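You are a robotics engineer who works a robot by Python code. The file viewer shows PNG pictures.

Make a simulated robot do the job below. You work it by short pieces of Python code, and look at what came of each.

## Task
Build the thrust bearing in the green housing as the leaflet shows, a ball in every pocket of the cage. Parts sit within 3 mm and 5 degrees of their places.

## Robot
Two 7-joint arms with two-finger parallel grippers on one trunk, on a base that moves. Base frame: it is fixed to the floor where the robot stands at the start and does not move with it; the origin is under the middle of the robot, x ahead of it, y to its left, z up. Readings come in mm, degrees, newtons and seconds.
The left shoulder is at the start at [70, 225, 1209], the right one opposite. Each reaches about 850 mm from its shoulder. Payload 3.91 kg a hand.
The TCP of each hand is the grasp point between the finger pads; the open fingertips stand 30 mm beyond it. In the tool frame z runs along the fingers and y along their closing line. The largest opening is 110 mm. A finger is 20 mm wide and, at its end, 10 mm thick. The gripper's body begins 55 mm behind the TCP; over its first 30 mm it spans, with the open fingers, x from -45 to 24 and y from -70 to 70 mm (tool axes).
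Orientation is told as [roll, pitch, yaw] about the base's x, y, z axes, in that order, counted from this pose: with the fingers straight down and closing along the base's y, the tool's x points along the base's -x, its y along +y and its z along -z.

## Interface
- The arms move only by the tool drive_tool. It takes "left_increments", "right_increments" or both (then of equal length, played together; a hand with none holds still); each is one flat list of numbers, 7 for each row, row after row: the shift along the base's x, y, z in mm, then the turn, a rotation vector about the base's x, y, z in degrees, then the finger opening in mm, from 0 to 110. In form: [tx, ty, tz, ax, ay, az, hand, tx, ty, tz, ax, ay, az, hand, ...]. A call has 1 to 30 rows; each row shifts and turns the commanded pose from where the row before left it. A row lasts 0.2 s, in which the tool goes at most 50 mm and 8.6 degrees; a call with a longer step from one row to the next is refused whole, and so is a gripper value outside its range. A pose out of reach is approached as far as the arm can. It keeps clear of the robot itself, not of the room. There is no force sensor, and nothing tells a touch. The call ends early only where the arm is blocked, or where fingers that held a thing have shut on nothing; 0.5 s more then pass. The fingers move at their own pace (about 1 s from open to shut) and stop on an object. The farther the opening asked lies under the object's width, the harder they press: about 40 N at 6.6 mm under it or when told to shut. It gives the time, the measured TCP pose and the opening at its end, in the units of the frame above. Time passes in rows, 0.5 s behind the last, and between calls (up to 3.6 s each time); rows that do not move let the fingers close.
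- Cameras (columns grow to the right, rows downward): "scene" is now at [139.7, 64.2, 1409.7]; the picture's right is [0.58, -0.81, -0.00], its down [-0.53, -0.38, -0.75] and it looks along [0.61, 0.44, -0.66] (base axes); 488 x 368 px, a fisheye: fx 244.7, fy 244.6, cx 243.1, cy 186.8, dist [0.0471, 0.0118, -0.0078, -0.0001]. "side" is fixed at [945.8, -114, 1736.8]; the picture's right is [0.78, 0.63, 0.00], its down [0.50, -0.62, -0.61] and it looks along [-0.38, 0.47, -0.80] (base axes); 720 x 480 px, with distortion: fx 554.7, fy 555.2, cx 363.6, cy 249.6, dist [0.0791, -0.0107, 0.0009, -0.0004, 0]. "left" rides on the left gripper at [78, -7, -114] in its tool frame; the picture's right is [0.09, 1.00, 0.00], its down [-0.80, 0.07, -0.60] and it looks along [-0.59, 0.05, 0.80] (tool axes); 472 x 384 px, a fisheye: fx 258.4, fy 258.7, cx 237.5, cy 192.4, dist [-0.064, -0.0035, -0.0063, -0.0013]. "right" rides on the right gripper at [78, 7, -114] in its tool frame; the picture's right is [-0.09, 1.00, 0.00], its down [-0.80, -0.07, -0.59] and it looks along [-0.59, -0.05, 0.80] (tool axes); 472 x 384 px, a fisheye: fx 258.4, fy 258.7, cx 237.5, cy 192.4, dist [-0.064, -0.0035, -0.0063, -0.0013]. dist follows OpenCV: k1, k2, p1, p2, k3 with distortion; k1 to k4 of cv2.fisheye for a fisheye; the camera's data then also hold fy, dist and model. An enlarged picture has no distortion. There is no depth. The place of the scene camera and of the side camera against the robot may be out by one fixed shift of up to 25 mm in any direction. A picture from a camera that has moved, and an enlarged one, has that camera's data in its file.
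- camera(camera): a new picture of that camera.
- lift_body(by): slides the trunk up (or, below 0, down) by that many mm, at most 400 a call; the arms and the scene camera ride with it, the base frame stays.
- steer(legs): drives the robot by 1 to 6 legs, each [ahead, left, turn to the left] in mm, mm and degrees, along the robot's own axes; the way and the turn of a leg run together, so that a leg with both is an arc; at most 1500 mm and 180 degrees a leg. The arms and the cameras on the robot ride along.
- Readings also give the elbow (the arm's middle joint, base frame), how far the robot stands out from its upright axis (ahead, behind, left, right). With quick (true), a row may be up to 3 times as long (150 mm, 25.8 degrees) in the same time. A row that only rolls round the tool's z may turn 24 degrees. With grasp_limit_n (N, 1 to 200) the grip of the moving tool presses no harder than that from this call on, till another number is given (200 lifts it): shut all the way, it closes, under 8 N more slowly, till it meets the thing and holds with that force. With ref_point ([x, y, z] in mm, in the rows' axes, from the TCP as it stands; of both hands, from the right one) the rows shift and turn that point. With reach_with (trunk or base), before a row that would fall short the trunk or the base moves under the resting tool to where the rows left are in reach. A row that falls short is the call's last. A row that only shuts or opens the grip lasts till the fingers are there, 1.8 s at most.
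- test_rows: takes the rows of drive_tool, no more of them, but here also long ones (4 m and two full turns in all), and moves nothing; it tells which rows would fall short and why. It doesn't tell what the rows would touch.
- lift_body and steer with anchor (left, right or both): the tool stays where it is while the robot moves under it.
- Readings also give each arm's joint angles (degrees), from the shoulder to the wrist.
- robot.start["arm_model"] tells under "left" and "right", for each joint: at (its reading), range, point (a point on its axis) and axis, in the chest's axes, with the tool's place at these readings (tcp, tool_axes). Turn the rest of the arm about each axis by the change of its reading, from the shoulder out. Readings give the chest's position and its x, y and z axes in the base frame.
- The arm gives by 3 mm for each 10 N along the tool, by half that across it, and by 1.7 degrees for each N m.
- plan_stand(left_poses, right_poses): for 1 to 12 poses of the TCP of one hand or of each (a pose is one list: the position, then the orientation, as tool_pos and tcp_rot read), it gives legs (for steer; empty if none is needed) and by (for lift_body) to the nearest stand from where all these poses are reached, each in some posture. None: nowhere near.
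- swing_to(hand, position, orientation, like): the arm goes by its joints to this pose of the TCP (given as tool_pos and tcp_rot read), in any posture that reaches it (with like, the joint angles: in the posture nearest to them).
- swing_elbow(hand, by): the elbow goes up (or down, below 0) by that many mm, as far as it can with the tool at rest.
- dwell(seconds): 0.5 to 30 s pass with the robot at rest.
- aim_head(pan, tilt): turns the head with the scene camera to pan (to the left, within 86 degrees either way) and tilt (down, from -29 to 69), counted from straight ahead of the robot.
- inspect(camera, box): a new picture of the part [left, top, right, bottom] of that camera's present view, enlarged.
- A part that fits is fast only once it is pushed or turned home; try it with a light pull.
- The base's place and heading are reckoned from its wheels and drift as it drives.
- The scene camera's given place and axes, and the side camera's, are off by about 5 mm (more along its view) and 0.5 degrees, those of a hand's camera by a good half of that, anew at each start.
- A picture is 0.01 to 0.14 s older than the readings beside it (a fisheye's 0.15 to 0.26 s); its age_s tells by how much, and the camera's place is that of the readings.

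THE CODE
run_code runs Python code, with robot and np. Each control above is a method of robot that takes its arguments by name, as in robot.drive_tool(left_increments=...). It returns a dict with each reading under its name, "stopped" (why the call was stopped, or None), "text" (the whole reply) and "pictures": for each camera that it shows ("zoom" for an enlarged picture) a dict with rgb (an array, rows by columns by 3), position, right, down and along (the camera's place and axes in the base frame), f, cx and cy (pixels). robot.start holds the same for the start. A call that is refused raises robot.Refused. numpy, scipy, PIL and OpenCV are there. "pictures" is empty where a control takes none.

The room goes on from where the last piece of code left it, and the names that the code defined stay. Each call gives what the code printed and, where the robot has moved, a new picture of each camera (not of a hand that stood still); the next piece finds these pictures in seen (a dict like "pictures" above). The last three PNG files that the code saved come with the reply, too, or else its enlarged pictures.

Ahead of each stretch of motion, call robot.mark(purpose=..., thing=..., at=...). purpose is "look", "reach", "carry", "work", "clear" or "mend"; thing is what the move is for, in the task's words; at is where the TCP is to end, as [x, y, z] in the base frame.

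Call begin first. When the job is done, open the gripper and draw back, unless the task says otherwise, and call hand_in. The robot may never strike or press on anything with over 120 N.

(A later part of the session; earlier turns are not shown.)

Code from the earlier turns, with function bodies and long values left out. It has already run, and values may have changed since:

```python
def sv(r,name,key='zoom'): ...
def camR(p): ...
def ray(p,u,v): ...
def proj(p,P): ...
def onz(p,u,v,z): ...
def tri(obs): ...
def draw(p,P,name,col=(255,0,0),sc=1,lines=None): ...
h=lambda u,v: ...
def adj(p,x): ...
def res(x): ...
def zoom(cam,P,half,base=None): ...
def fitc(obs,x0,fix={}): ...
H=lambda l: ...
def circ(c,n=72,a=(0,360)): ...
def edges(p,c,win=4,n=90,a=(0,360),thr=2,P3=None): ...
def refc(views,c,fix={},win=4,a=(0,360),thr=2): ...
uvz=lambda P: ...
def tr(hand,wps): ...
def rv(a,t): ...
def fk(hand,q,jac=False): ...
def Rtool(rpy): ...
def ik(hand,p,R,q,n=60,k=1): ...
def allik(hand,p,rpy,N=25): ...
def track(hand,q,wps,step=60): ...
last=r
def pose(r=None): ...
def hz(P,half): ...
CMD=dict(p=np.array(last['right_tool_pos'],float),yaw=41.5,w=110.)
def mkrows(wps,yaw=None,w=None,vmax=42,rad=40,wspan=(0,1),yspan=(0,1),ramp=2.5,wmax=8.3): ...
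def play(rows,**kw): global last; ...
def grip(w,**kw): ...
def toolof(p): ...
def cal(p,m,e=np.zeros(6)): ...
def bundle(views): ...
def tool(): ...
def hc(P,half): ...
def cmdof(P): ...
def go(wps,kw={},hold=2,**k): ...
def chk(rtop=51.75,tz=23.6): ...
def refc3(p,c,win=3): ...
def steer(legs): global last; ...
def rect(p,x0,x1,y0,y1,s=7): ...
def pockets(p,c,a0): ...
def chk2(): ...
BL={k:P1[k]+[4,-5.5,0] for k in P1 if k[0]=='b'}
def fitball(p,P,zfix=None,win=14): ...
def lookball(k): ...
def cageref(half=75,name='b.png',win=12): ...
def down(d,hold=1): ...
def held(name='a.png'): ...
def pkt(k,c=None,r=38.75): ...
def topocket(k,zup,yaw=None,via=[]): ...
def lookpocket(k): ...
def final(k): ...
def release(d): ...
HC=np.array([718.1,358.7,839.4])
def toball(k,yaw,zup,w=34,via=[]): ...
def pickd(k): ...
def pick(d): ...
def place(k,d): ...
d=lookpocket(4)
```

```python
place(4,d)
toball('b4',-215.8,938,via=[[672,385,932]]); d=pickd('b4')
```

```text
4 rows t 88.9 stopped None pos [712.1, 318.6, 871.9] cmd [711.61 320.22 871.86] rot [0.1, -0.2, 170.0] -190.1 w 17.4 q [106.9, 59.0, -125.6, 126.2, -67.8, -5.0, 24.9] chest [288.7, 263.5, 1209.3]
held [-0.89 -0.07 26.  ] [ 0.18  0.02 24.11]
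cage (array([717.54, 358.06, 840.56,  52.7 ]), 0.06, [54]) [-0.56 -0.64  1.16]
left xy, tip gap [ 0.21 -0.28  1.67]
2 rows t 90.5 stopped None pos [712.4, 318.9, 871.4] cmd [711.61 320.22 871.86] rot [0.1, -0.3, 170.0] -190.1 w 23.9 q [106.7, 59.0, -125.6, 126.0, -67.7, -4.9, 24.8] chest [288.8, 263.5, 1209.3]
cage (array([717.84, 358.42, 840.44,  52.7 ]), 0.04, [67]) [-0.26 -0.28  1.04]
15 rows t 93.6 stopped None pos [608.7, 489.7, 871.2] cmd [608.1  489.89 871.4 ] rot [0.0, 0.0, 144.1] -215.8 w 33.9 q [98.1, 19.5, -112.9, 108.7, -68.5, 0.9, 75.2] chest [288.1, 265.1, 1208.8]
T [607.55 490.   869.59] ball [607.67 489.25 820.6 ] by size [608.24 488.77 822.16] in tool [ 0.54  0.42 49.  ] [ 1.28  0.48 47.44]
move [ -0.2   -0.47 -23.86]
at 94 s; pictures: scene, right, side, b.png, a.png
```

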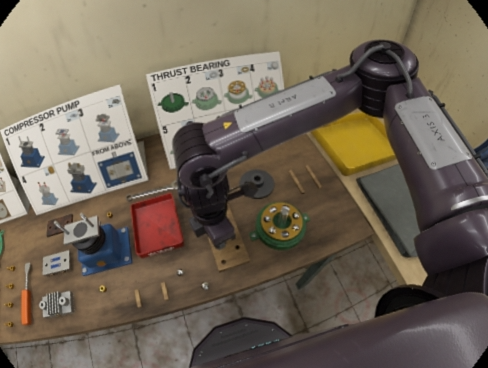

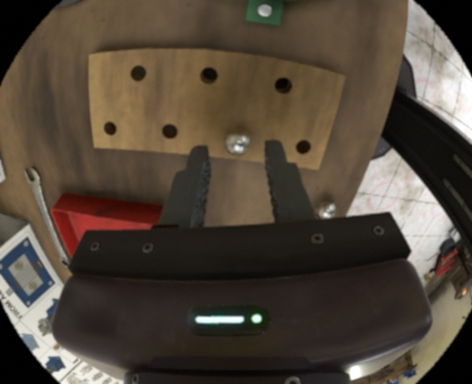

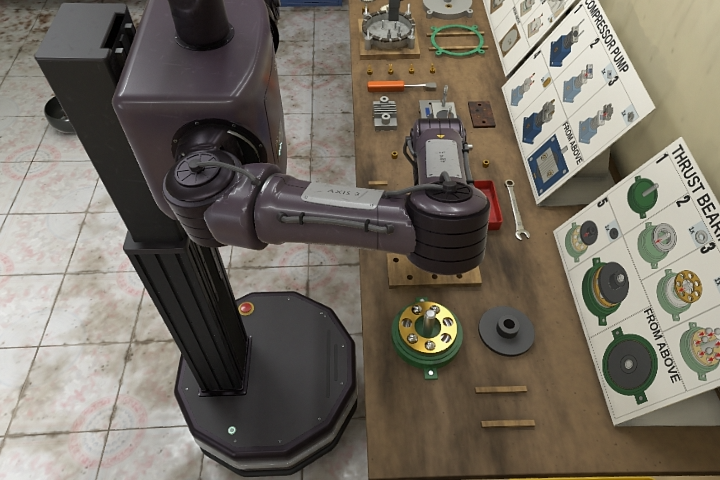

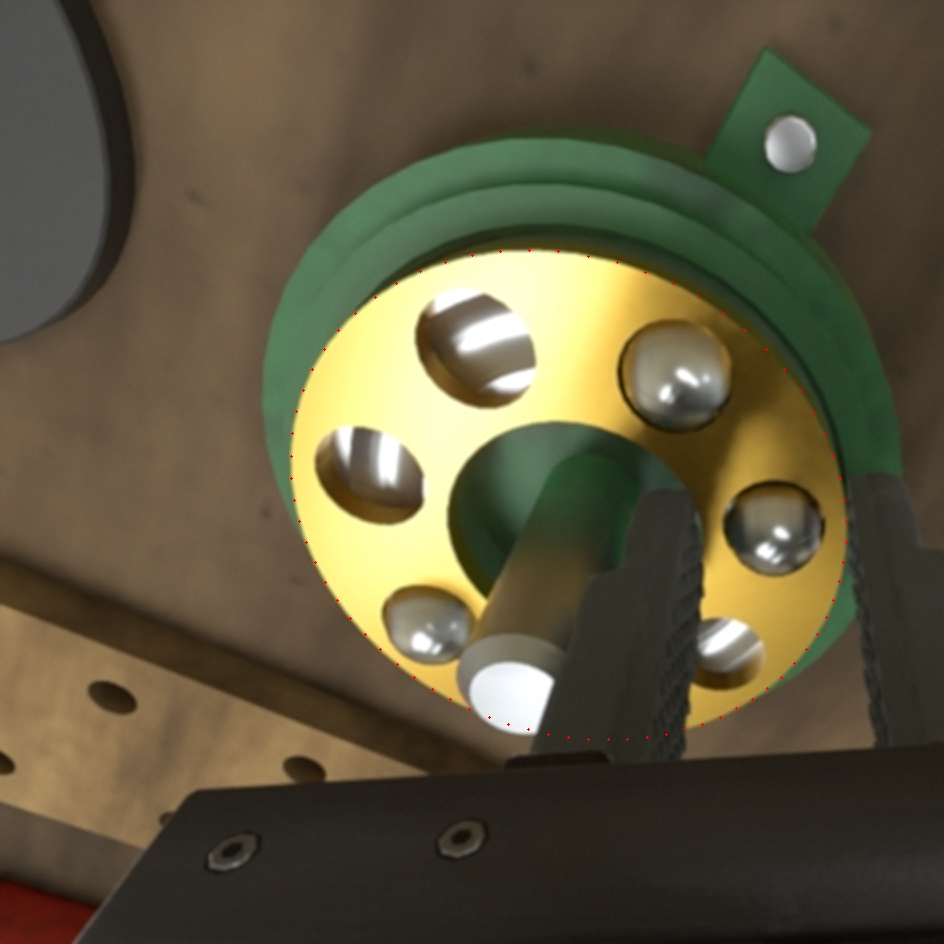

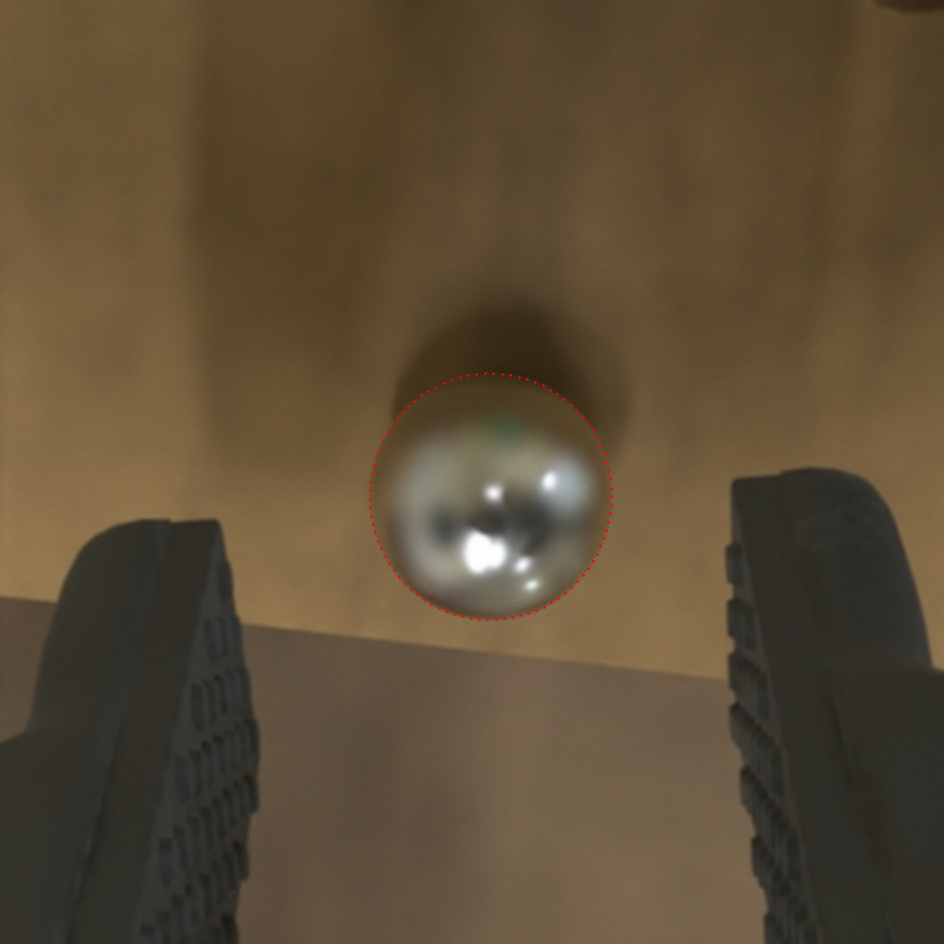

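```python
pick(d); topocket(0,898,via=[[722,420,899]]); d=lookpocket(0)
```

```text
5 rows t 94.9 stopped None pos [608.2, 488.8, 846.8] cmd [607.89 489.41 847.54] rot [0.0, 0.0, 144.1] -215.8 w 33.9 q [95.3, 18.7, -114.6, 106.8, -66.6, -1.7, 73.9] chest [288.2, 265.1, 1208.8]
1 rows t 96.8 stopped None pos [608.3, 489.2, 847.2] cmd [607.89 489.41 847.54] rot [0.3, -0.2, 144.1] -215.8 w 17.2 q [96.1, 18.4, -115.7, 106.7, -65.5, -1.0, 74.2] chest [287.4, 265.5, 1209.2]
13 rows t 99.4 stopped None pos [742.7, 389.5, 885.4] cmd [741.48 391.26 884.2 ] rot [0.3, -0.2, 144.1] -215.8 w 17.2 q [104.7, 46.7, -120.3, 112.6, -68.1, 2.1, 50.9] chest [289.0, 263.2, 1208.3]
held [-0.41 -0.04 26.  ] [ 0.87  0.07 23.74]
cage (array([718.19, 358.69, 839.33,  52.7 ]), 0.06, [61]) [ 0.09 -0.01 -0.07]
0 (array([740.75, 390.02, 839.33,  10.15]), 0.14, [48]) 38.6 54.24
1 (array([707.28, 395.6 , 839.33,  10.34]), 0.11, [23]) 38.48 55.04
2 (array([682.21, 373.77, 839.33,  10.11]), 0.16, [37]) 39.02 54.41
3 (array([684.22, 339.96, 839.33,   9.99]), 0.06, [77]) 38.79 54.59
4 (array([711.22, 320.55, 839.33,  10.09]), 0.12, [59]) 38.78 53.94
5 (array([743.9 , 329.84, 839.33,   9.77]), 0.17, [75]) 38.64 54.56
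6 (array([756.91, 360.53, 839.33,  10.01]), 0.06, [82]) 38.77 54.15
move [ -0.79  -1.09 -12.56]
at 99 s; pictures: scene, right, side, a.png, b.png
```

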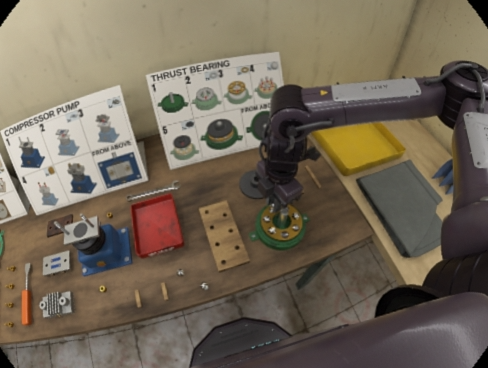

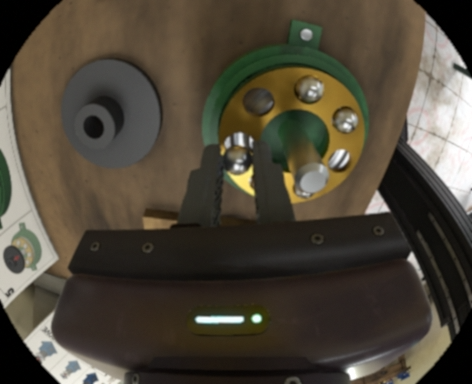

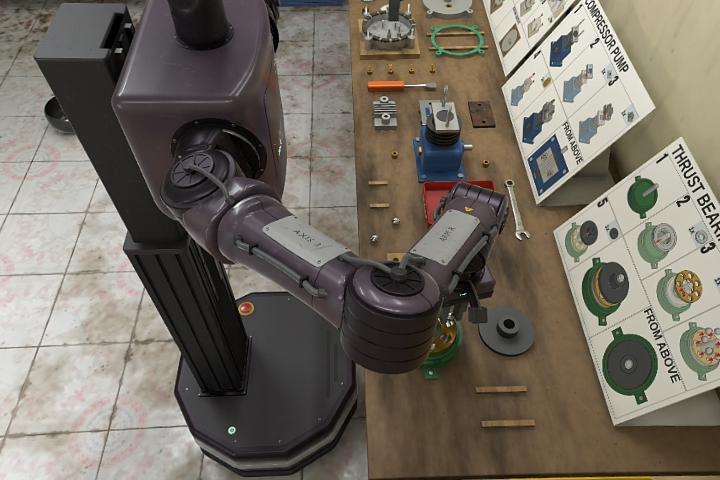

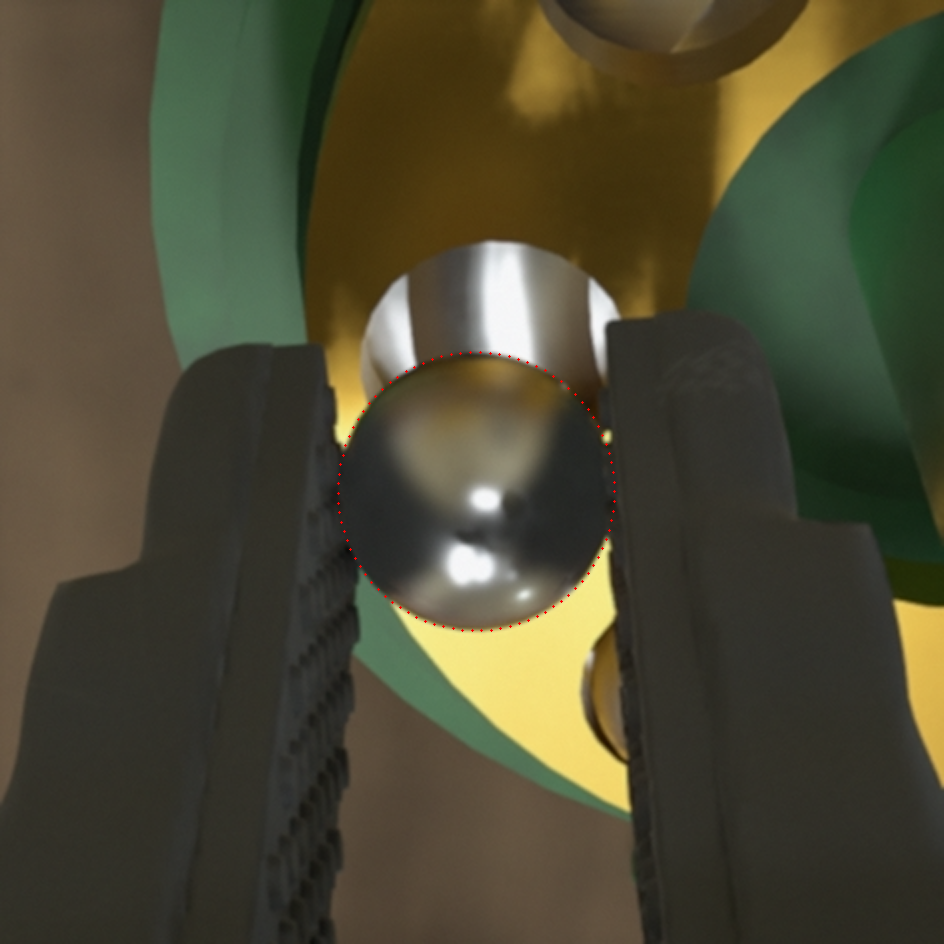

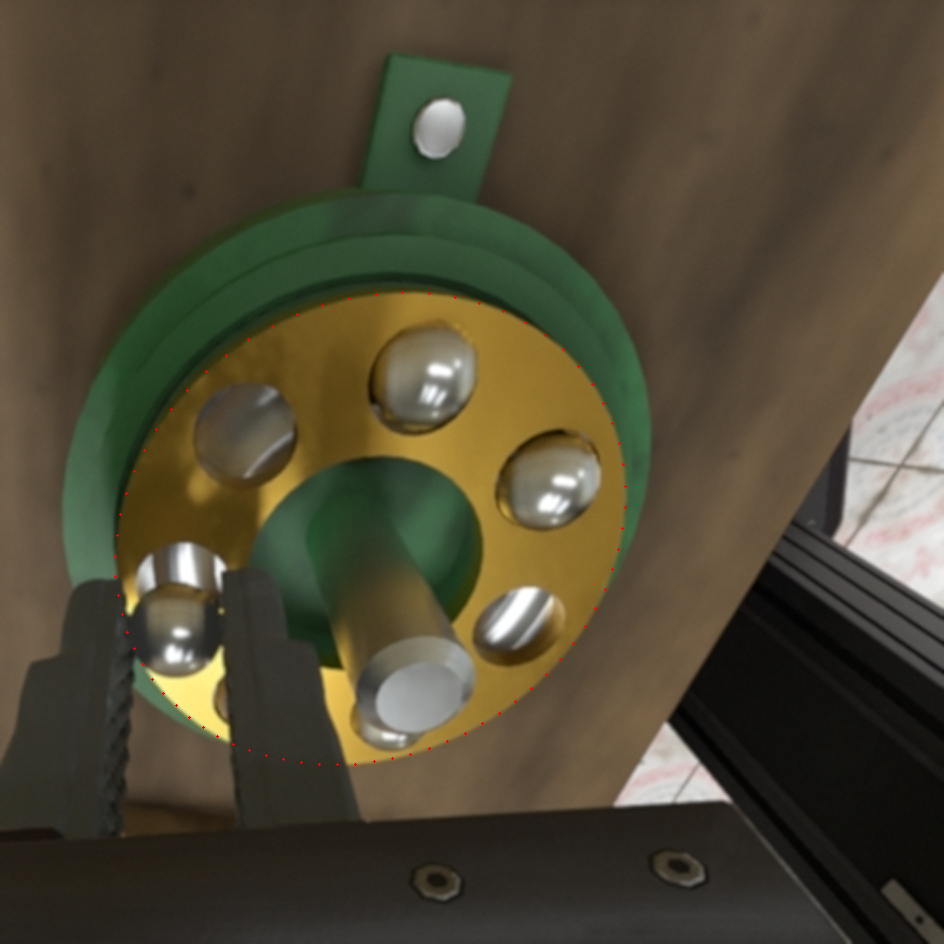

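```python
place(0,d)
z1=zoom('scene',(BL['b_t1']+BL['b_t2'])/2,30)
for k in('b_t1','b_t2'): print(k,BL[k],fitball(z1,BL[k],win=8)[0]); assert np.linalg.norm(BL[k]-fitball(z1,BL[k],win=8)[0])<8
toball('b_t1',-241.5,897,via=[[712,424,897]]); d=pickd('b_t1')
```

```text
4 rows t 100.3 stopped None pos [741.1, 388.7, 871.0] cmd [740.69 390.17 871.64] rot [0.3, -0.2, 144.1] -215.8 w 17.2 q [103.0, 46.4, -120.8, 111.9, -66.9, 0.7, 50.5] chest [289.0, 263.4, 1208.4]
held [-0.41 -0.07 26.  ] [ 0.49  0.   24.4 ]
cage (array([717.07, 357.88, 839.62,  52.7 ]), 0.07, [64]) [-1.03 -0.82  0.22]
left xy, tip gap [ 0.07 -0.56  1.04]
2 rows t 101.3 stopped None pos [742.0, 390.0, 870.7] cmd [740.69 390.17 871.64] rot [0.4, -0.2, 144.1] -215.8 w 22.5 q [102.9, 46.2, -120.8, 111.7, -66.9, 0.8, 50.5] chest [289.0, 263.4, 1208.3]
cage (array([718.35, 357.29, 838.74,  52.7 ]), 0.05, [62]) [ 0.25 -1.41 -0.66]
b_t1 [499.56 474.69 810.7 ] [502.44 477.25 810.7 ]
b_t2 [504.86 543.07 810.7 ] [506.7  545.02 810.7 ]
16 rows t 104.6 stopped None pos [500.4, 474.4, 860.5] cmd [499.26 474.39 861.5 ] rot [-0.1, -0.2, 118.4] -241.5 w 33.4 q [95.6, 6.6, -111.3, 115.7, -68.8, -4.1, 120.4] chest [287.3, 265.7, 1208.6]
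T [499.41 475.36 860.61] ball [499.21 474.33 810.7 ] by size [498.05 476.96 804.7 ] in tool [ 1.    0.81 49.91] [-1.85  0.6  55.92]
move [ -0.2   -1.03 -23.9 ]
at 105 s; pictures: scene, right, side, b.png, a.png
```

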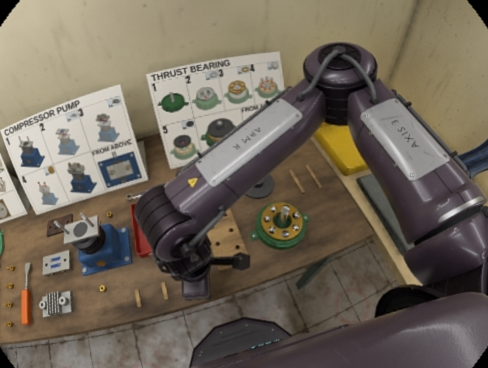

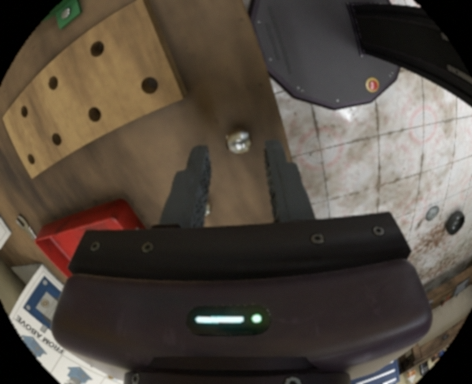

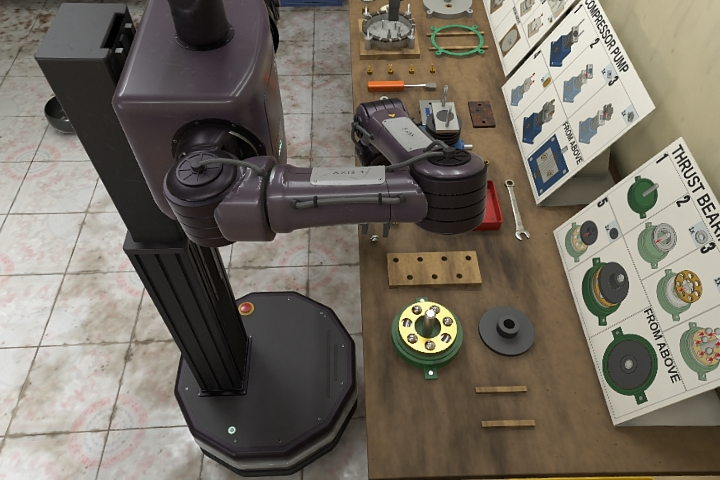

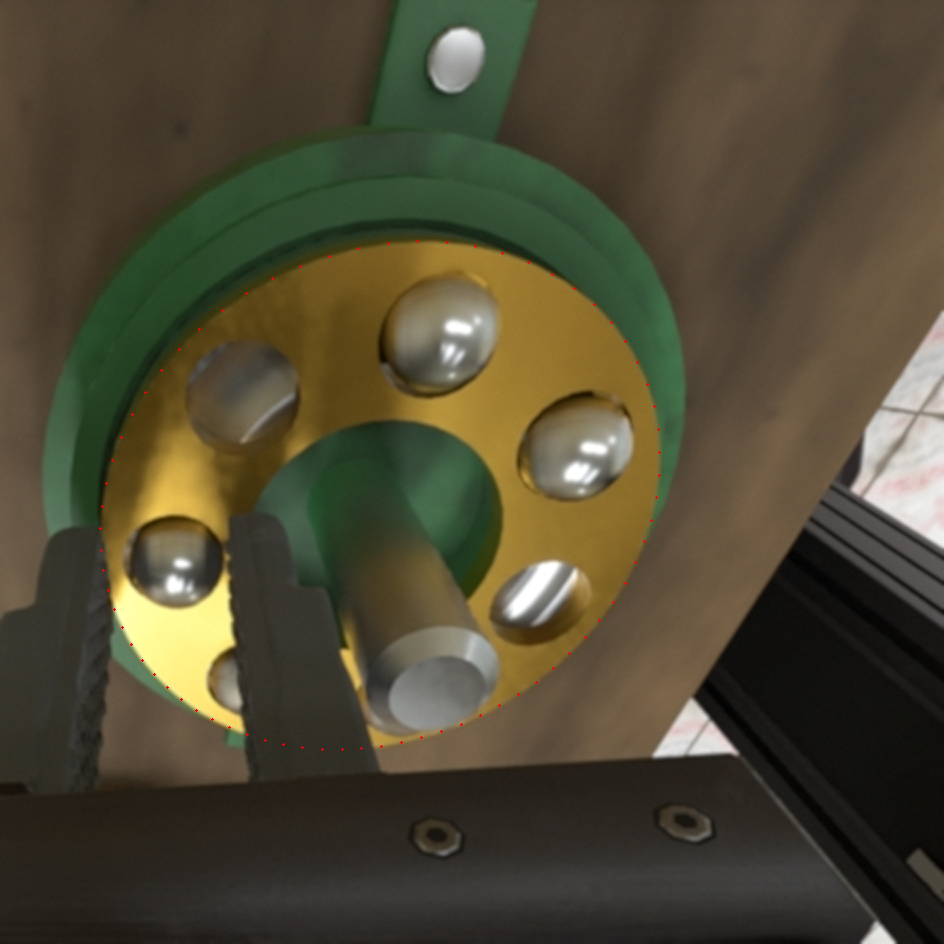

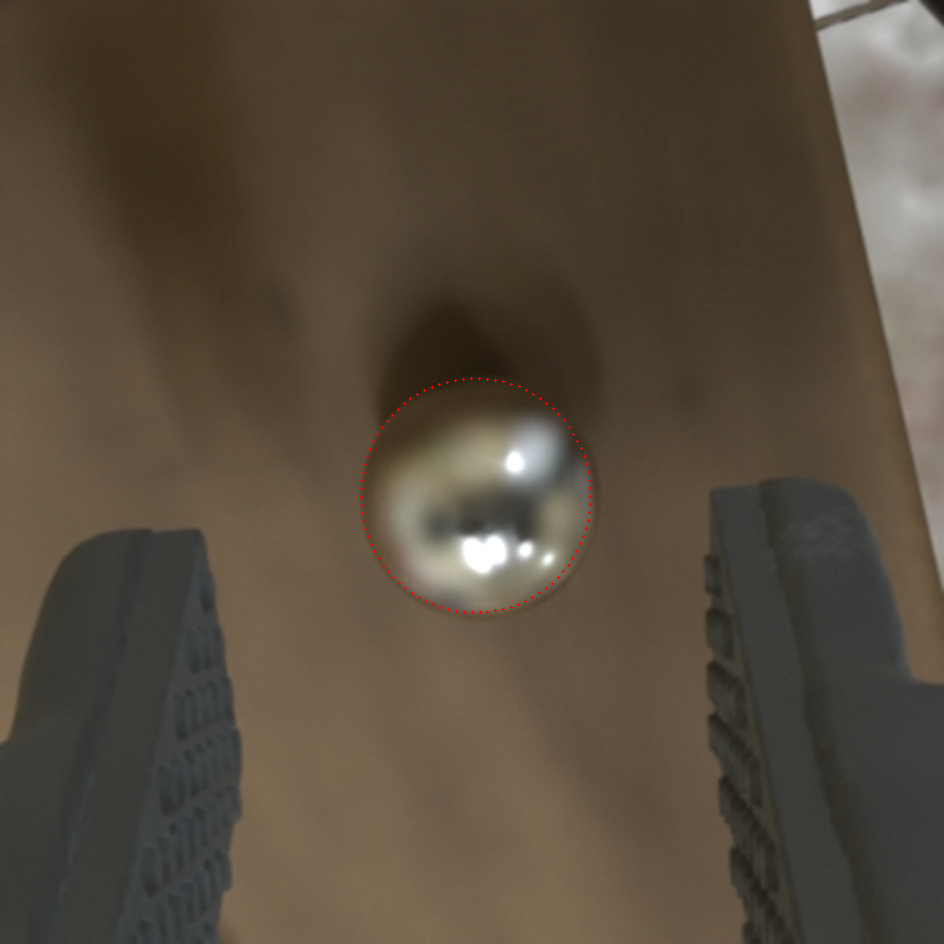

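```python
def pickloose(k,d):
    go([CMD['p']+[d[0],d[1],d[2]*.45],CMD['p']+d],vmax=9,rad=4,ramp=2,hold=2,w=26)
    T,Pz,Pr=lookball(k); assert np.linalg.norm((Pz-T)[:2])<2.5
    play([[0,0,0,0,0,0,0]],grasp_limit_n=18); assert 16<last['right_width']<20
    Pz,Pr=held(); assert np.linalg.norm((Pz-tool()[0])[:2])<3.5
pickloose('b_t1',d+[-.3,0,0])
topocket(3,898,via=[[645,352,899]]); d=lookpocket(3)
```

```text
6 rows t 105.9 stopped None pos [500.3, 473.8, 836.0] cmd [498.76 473.35 837.6 ] rot [0.0, 0.0, 118.6] -241.5 w 25.8 q [92.9, 5.7, -113.8, 113.4, -67.1, -6.6, 118.7] chest [287.3, 265.7, 1208.6]
T [500.   473.36 836.93] ball [500.51 472.91 810.7 ] by size [499.78 474.59 807.42] in tool [ 0.65 -0.25 26.23] [-1.17 -0.42 29.51]
1 rows t 107.2 stopped None pos [500.6, 473.6, 836.4] cmd [498.76 473.35 837.6 ] rot [0.1, -0.1, 118.6] -241.5 w 17.5 q [92.9, 5.9, -113.8, 113.5, -67.0, -6.6, 118.6] chest [287.4, 265.6, 1208.6]
held [ 0.88  0.07 26.  ] [-0.96 -0.09 29.3 ]
15 rows t 110.3 stopped None pos [683.9, 338.1, 883.8] cmd [682.21 339.07 884.2 ] rot [0.1, -0.2, 118.5] -241.5 w 17.5 q [106.2, 54.0, -122.2, 128.9, -69.0, -4.3, 84.4] chest [287.7, 262.5, 1208.9]
held [ 0.66  0.05 26.  ] [ 0.06 -0.   27.07]
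cage (array([717.09, 357.39, 839.41,  52.7 ]), 0.04, [60]) [-1.01 -1.31  0.01]
0 (array([739.63, 388.97, 839.41,  10.07]), 0.18, [56]) 38.8 54.48
1 (array([707.12, 394.66, 839.41,  10.15]), 0.22, [10]) 38.58 53.56
2 (array([681.81, 372.86, 839.41,  10.23]), 0.15, [39]) 38.52 53.48
3 (array([683.32, 338.85, 839.41,  10.09]), 0.21, [62]) 38.53 54.48
4 (array([710.75, 319.44, 839.41,   9.67]), 0.1, [46]) 38.48 54.8
5 (array([742.81, 328.22, 839.41,  10.05]), 0.08, [74]) 38.89 54.25
6 (array([755.9 , 359.12, 839.41,   9.98]), 0.07, [79]) 38.84 53.98
move [ -0.28   0.82 -12.04]
at 110 s; pictures: scene, right, side, a.png, b.png
```

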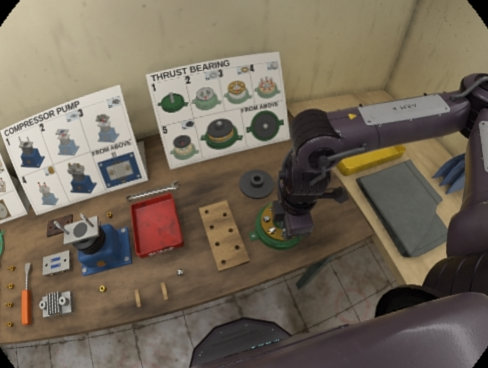

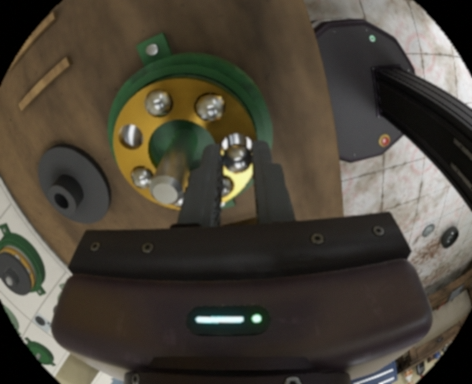

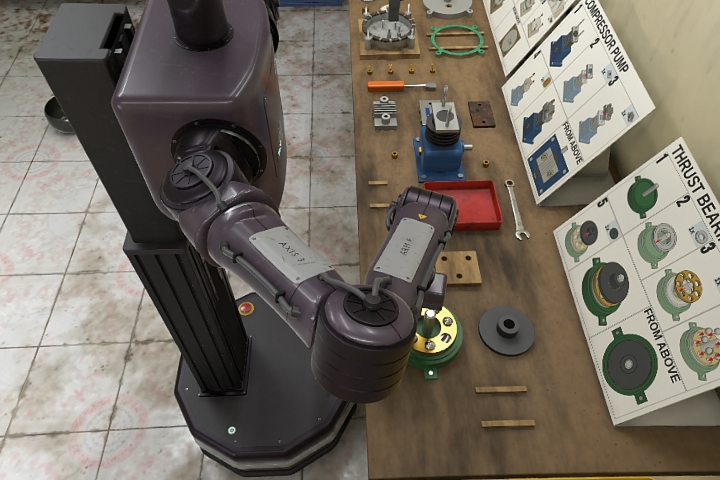

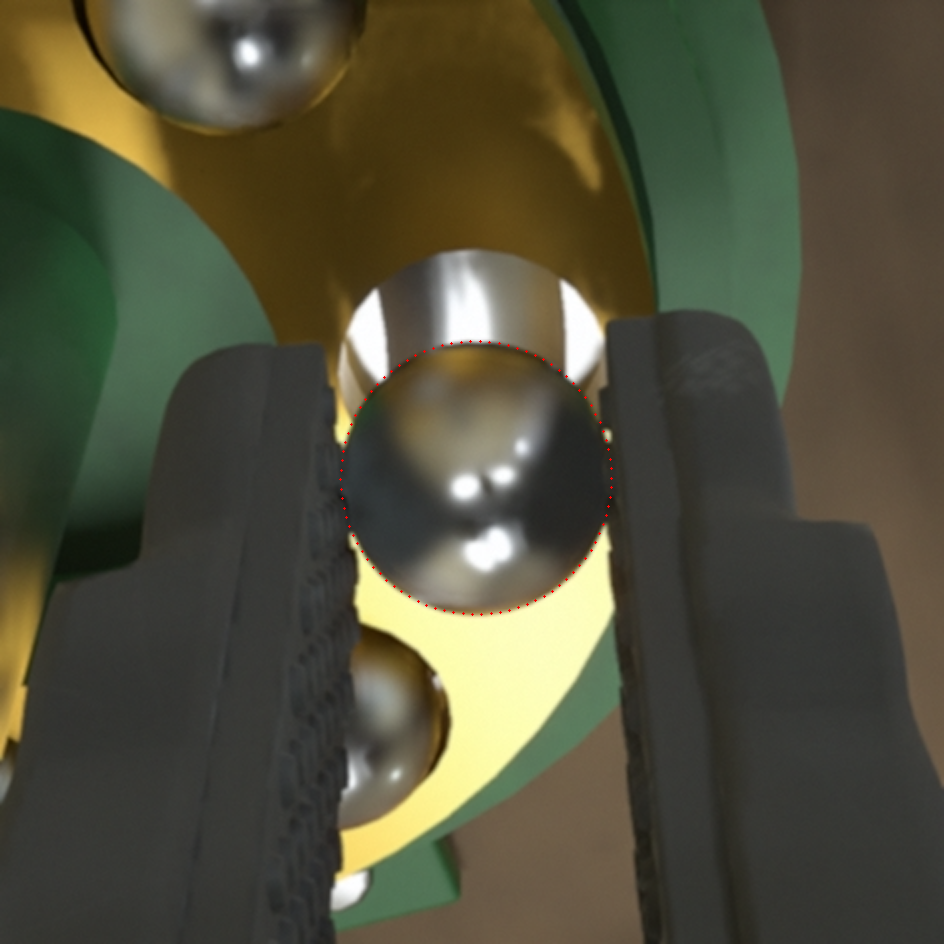

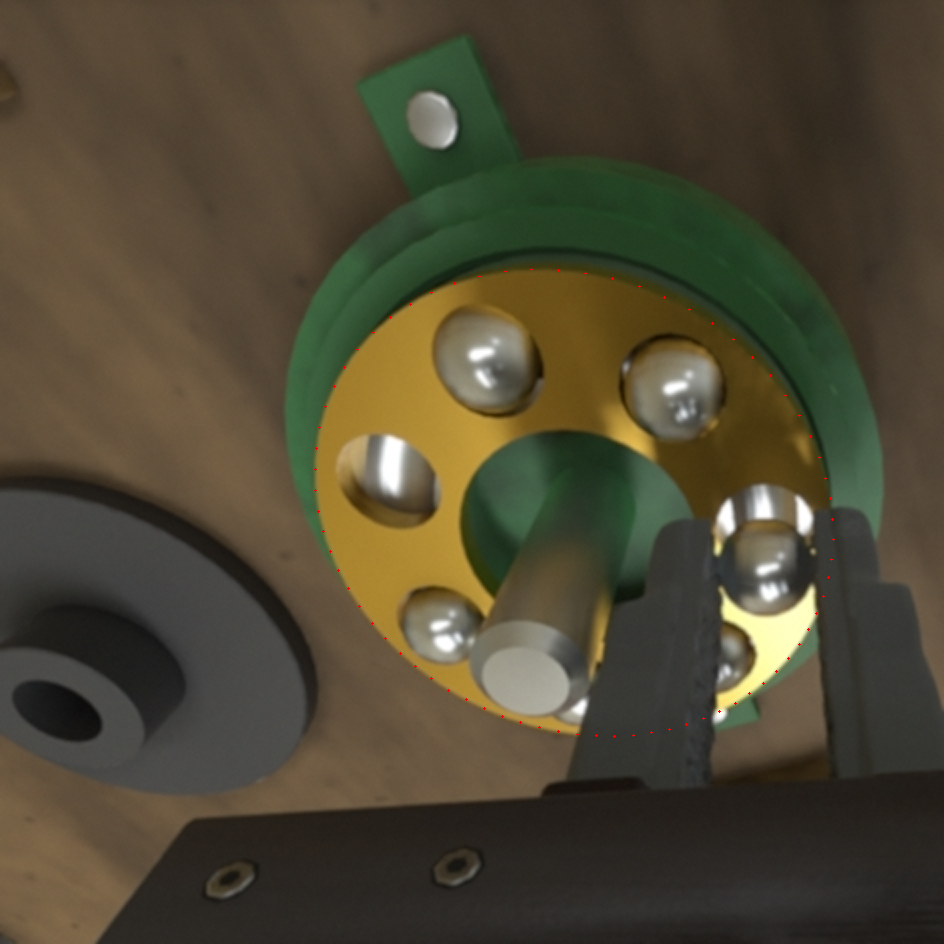

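```python
place(3,d)
toball('b_t2',-241.5,897,via=[[652,358,897]]); d=pickd('b_t2')
```

```text
4 rows t 111.2 stopped None pos [683.9, 338.8, 870.8] cmd [681.93 339.89 872.16] rot [0.1, -0.2, 118.5] -241.5 w 17.5 q [104.2, 53.3, -122.8, 127.8, -67.6, -6.0, 83.9] chest [287.7, 262.5, 1208.9]
held [ 0.44 -0.01 26.  ] [-1.29 -0.16 29.09]
cage (array([717.46, 357.  , 840.46,  52.7 ]), 0.05, [51]) [-0.64 -1.7   1.06]
left xy, tip gap [ 0.83 -0.71  1.55]
1 rows t 112.0 stopped None pos [685.1, 337.9, 872.0] cmd [682.59 339.32 871.51] rot [0.1, -0.2, 118.5] -241.5 w 17.5 q [104.2, 53.5, -122.8, 127.8, -67.7, -6.0, 83.7] chest [287.7, 262.5, 1208.9]
2 rows t 113.6 stopped None pos [684.6, 337.9, 871.6] cmd [682.59 339.32 871.51] rot [0.0, 0.1, 118.5] -241.5 w 22.0 q [104.1, 53.3, -122.8, 127.9, -67.7, -6.4, 83.9] chest [287.7, 262.6, 1208.9]
cage (array([717.32, 357.15, 839.37,  52.7 ]), 0.05, [62]) [-0.78 -1.55 -0.03]
16 rows t 117.1 stopped None pos [506.6, 541.6, 859.8] cmd [504.56 542.77 861.5 ] rot [0.0, 0.1, 118.5] -241.5 w 34.2 q [95.7, -0.9, -111.0, 100.0, -68.2, 1.8, 113.2] chest [288.4, 264.4, 1208.6]
T [506.24 542.35 860.27] ball [505.3  541.15 810.7 ] by size [505.37 540.98 811.09] in tool [ 0.65  1.46 49.57] [ 0.83  1.48 49.19]
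move [ -0.94  -1.21 -23.56]
at 117 s; pictures: scene, right, side, b.png, a.png
```

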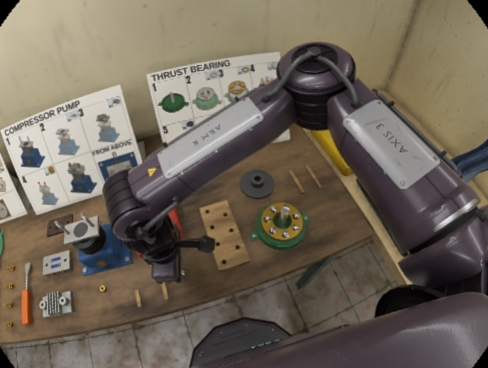

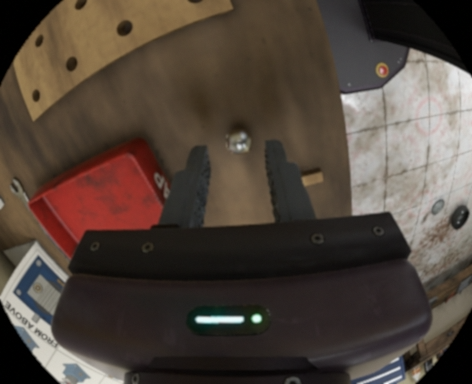

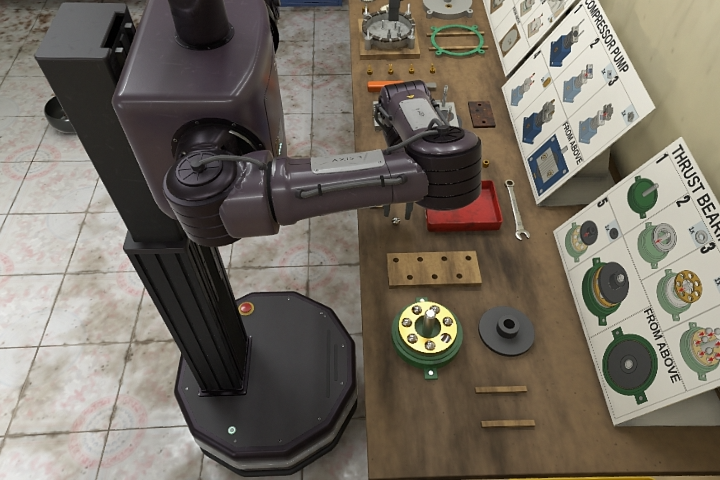

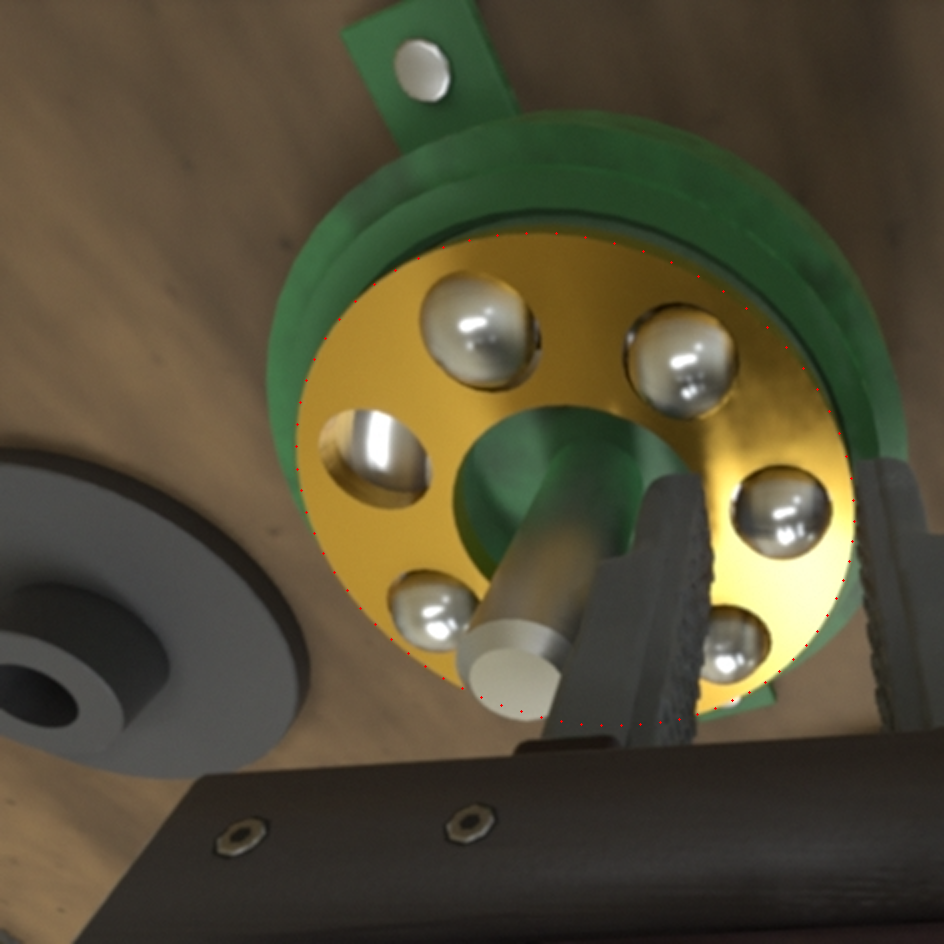

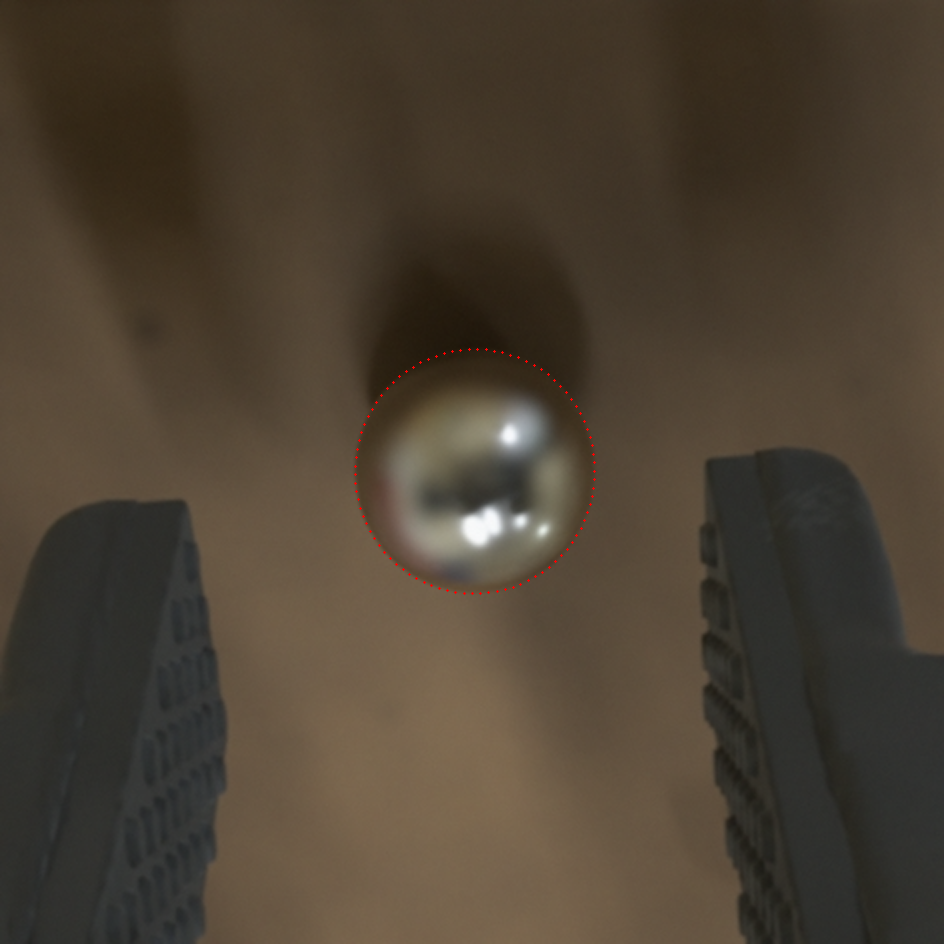

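```python
BL['b_t2'][:2]=[505.3,541.2]
pickloose('b_t2',d+[0,0,-.8])
OFF=np.array([-1.0,-0.3,0.8])
topocket(6,936,yaw=-267.2,via=[[690,410,932]]); d=lookpocket(6)
```

```text
7 rows t 118.6 stopped None pos [504.7, 540.9, 836.4] cmd [503.61 541.56 837.14] rot [0.1, -0.2, 118.5] -241.5 w 26.4 q [92.9, -1.5, -113.2, 98.4, -66.3, -0.6, 112.2] chest [288.3, 264.5, 1208.6]
T [504.15 540.8  836.31] ball [504.38 541.2  810.7 ] by size [504.27 541.45 810.22] in tool [-0.17 -0.44 25.61] [-0.44 -0.46 26.09]
1 rows t 119.7 stopped None pos [504.0, 541.5, 837.5] cmd [503.61 541.56 837.14] rot [0.3, 0.1, 118.6] -241.5 w 17.4 q [92.9, -1.7, -113.2, 98.0, -66.5, -0.2, 112.0] chest [288.4, 264.5, 1208.6]
held [-0.64  0.01 26.  ] [-0.04  0.06 24.94]
20 rows t 123.8 stopped None pos [758.4, 359.8, 883.0] cmd [757.55 360.37 884.2 ] rot [0.1, -0.2, 93.1] -267.2 w 17.4 q [107.0, 53.0, -123.2, 114.5, -67.9, 1.3, 97.2] chest [289.3, 264.1, 1208.6]
held [-0.68  0.05 26.  ] [-0.07  0.1  24.92]
cage (array([717.03, 358.18, 838.53,  52.7 ]), 0.03, [63]) [-1.07 -0.52 -0.87]
0 (array([734.92, 389.22, 838.53,  14.13]), 0.24, [20]) 35.83 60.04
1 (array([705.91, 395.66, 838.53,  10.45]), 0.25, [45]) 39.1 55.09
2 (array([681.41, 373.29, 838.53,   9.9 ]), 0.06, [62]) 38.69 54.15
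3 (array([682.88, 339.77, 838.53,   9.93]), 0.08, [63]) 38.79 54.04
4 (array([710.11, 320.11, 838.53,   9.94]), 0.09, [75]) 38.69 53.99
5 (array([742.31, 329.02, 838.53,   9.86]), 0.1, [50]) 38.6 53.79
6 (array([755.73, 359.99, 838.53,  10.11]), 0.13, [44]) 38.75 54.11
move [ -2.1   -0.57 -11.98]
at 124 s; pictures: scene, right, side, a.png, b.png
```

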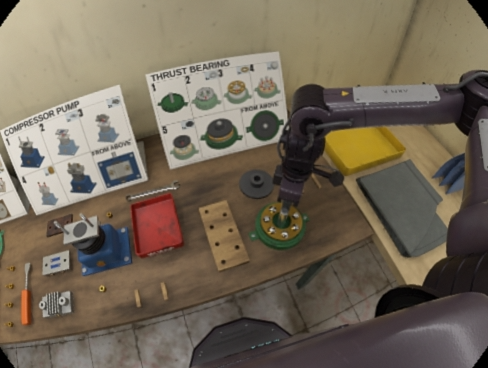

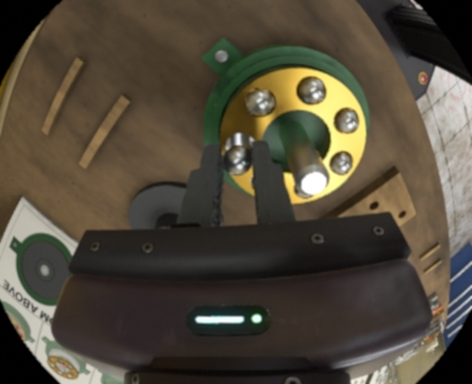

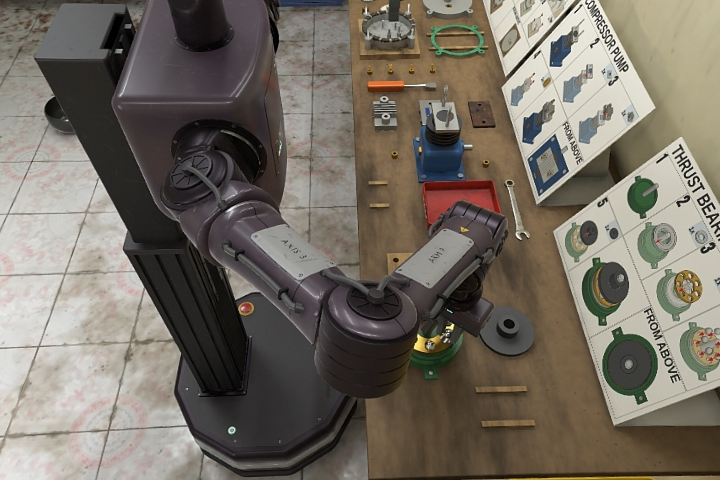

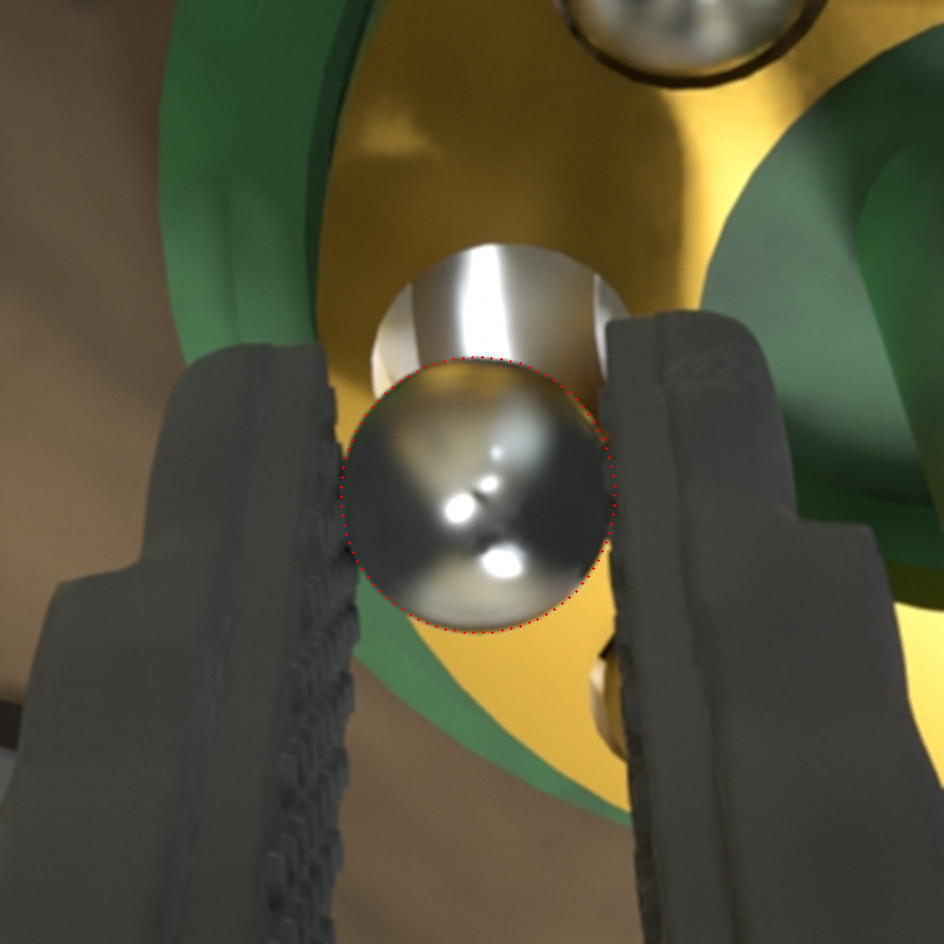

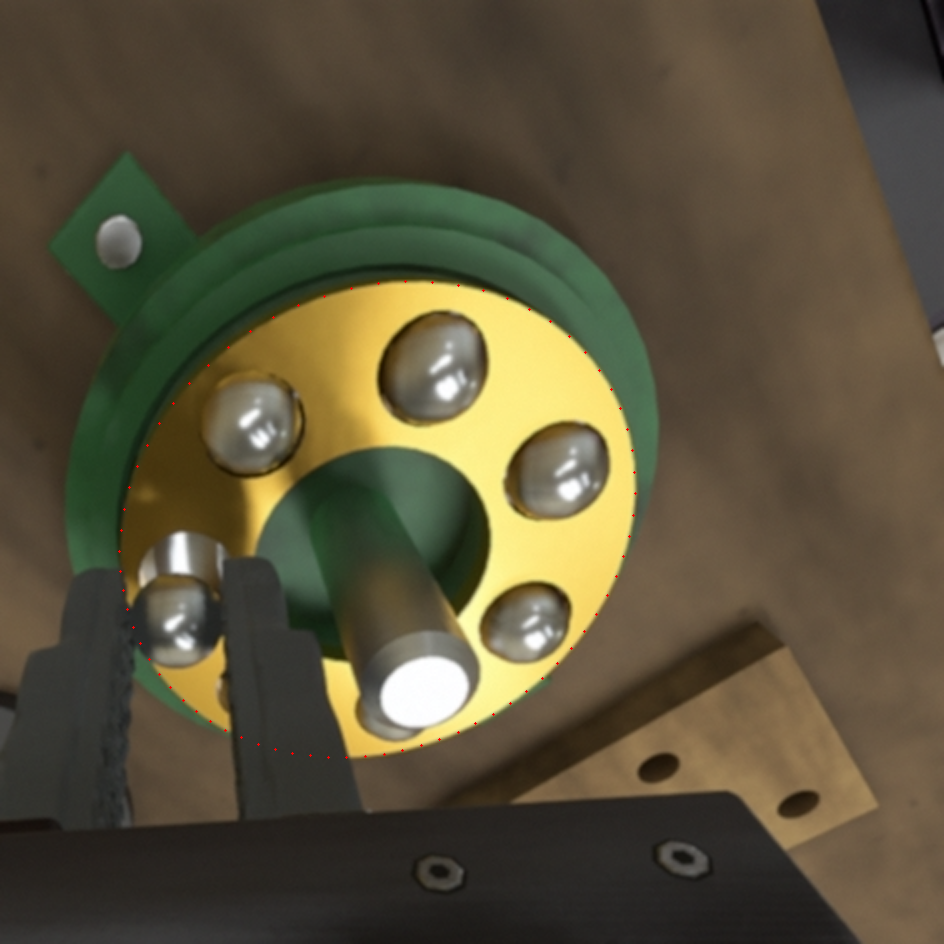

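```python
REF=hc(HC+[0,-15,-10],95); REFc=refc([REF],[717,358.2,838.5,52.7],{3:52.7},win=4)[0]
z0=REFc[2]-17.2
REFp=hc([717.5,358.2,z0+64],39); REFs=hc([768,301,z0-14],39)
print(REFc,refc([REF],[717.7,358.2,z0,65.3],{3:65.3},win=3,a=(-200,20)),refc([REF],[717.7,358.2,z0,65.3],{2:z0},win=3,a=(-200,20)))
for dz in(-.5,0,.5): print(refc([REFp],[717.5,358.2,z0+64+dz,7],{2:z0+64+dz},win=10),refc([REFp],[717.5,358.2,z0+61+dz,10],{2:z0+61+dz},win=8))
draw(REFs,None,'c.png')
place(6,d)
robot.mark(purpose='reach',thing='cap',at=[828,465,844])
p0=CMD['p'].copy();B=cmdof([827.7,464.8,874])
go([[p0[0]+2,p0[1],897],[B[0],B[1],897],B],w=58,wspan=(.5,1),vmax=30,rad=18,hold=3)
T,Rt=tool()
C3=hc([827.7,464.8,815],95); bo=refc([C3],[827.7,464.8,830,10.35],{2:830},win=14); co=refc([C3],[*bo[0][:2],810,51.6],{2:810},win=6);print(T,bo,co); draw(C3,np.r_[circ(co[0]),circ(bo[0])],'a.png',sc=2)
```

```text
[716.96 358.19 838.49  52.7 ] (array([717.62, 357.81, 821.21,  65.3 ]), 0.05, [71]) (array([717.64, 357.77, 821.29,  65.27]), 0.05, [71])
(array([716.96, 359.16, 884.79,   7.06]), 0.02, [90]) (array([717.1 , 358.95, 881.79,  10.02]), 0.14, [58])
(array([717.14, 358.8 , 885.29,   7.03]), 0.02, [90]) (array([717.2 , 358.71, 882.29,   9.95]), 0.1, [67])
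(array([717.32, 358.45, 885.79,   6.99]), 0.02, [90]) (array([717.36, 358.37, 882.79,   9.92]), 0.1, [68])
4 rows t 124.7 stopped None pos [758.0, 360.3, 870.5] cmd [755.45 359.81 872.22] rot [0.1, -0.2, 93.1] -267.2 w 17.4 q [105.4, 52.6, -123.5, 114.0, -66.7, 0.0, 97.1] chest [289.2, 264.0, 1208.6]
held [-0.77 -0.02 26.  ] [-0.52  0.   25.57]
cage (array([718.09, 357.38, 840.84,  52.7 ]), 0.03, [60]) [-0.01 -1.32  1.44]
left xy, tip gap [ 0.44 -0.31  1.19]
2 rows t 126.0 stopped None pos [757.7, 360.6, 870.9] cmd [755.45 359.81 872.22] rot [0.0, -0.1, 93.1] -267.2 w 22.2 q [105.4, 52.5, -123.4, 114.0, -66.9, 0.0, 97.3] chest [289.2, 264.1, 1208.6]
cage (array([717.47, 357.47, 840.19,  52.7 ]), 0.04, [71]) [-0.63 -1.23  0.79]
11 rows t 128.3 stopped None pos [830.1, 465.3, 874.3] cmd [826.7 464.5 874.8] rot [0.0, -0.1, 93.1] -267.2 w 58.0 q [100.5, 33.1, -120.3, 83.8, -66.3, 11.2, 89.2] chest [289.3, 264.5, 1209.2]
[829.79 465.05 873.87] (array([829.32, 464.49, 830.  ,  10.25]), 0.03, [90]) (array([829.59, 463.94, 810.  ,  50.97]), 0.23, [69])
at 128 s; pictures: scene, right, side, c.png, b.png, a.png
```

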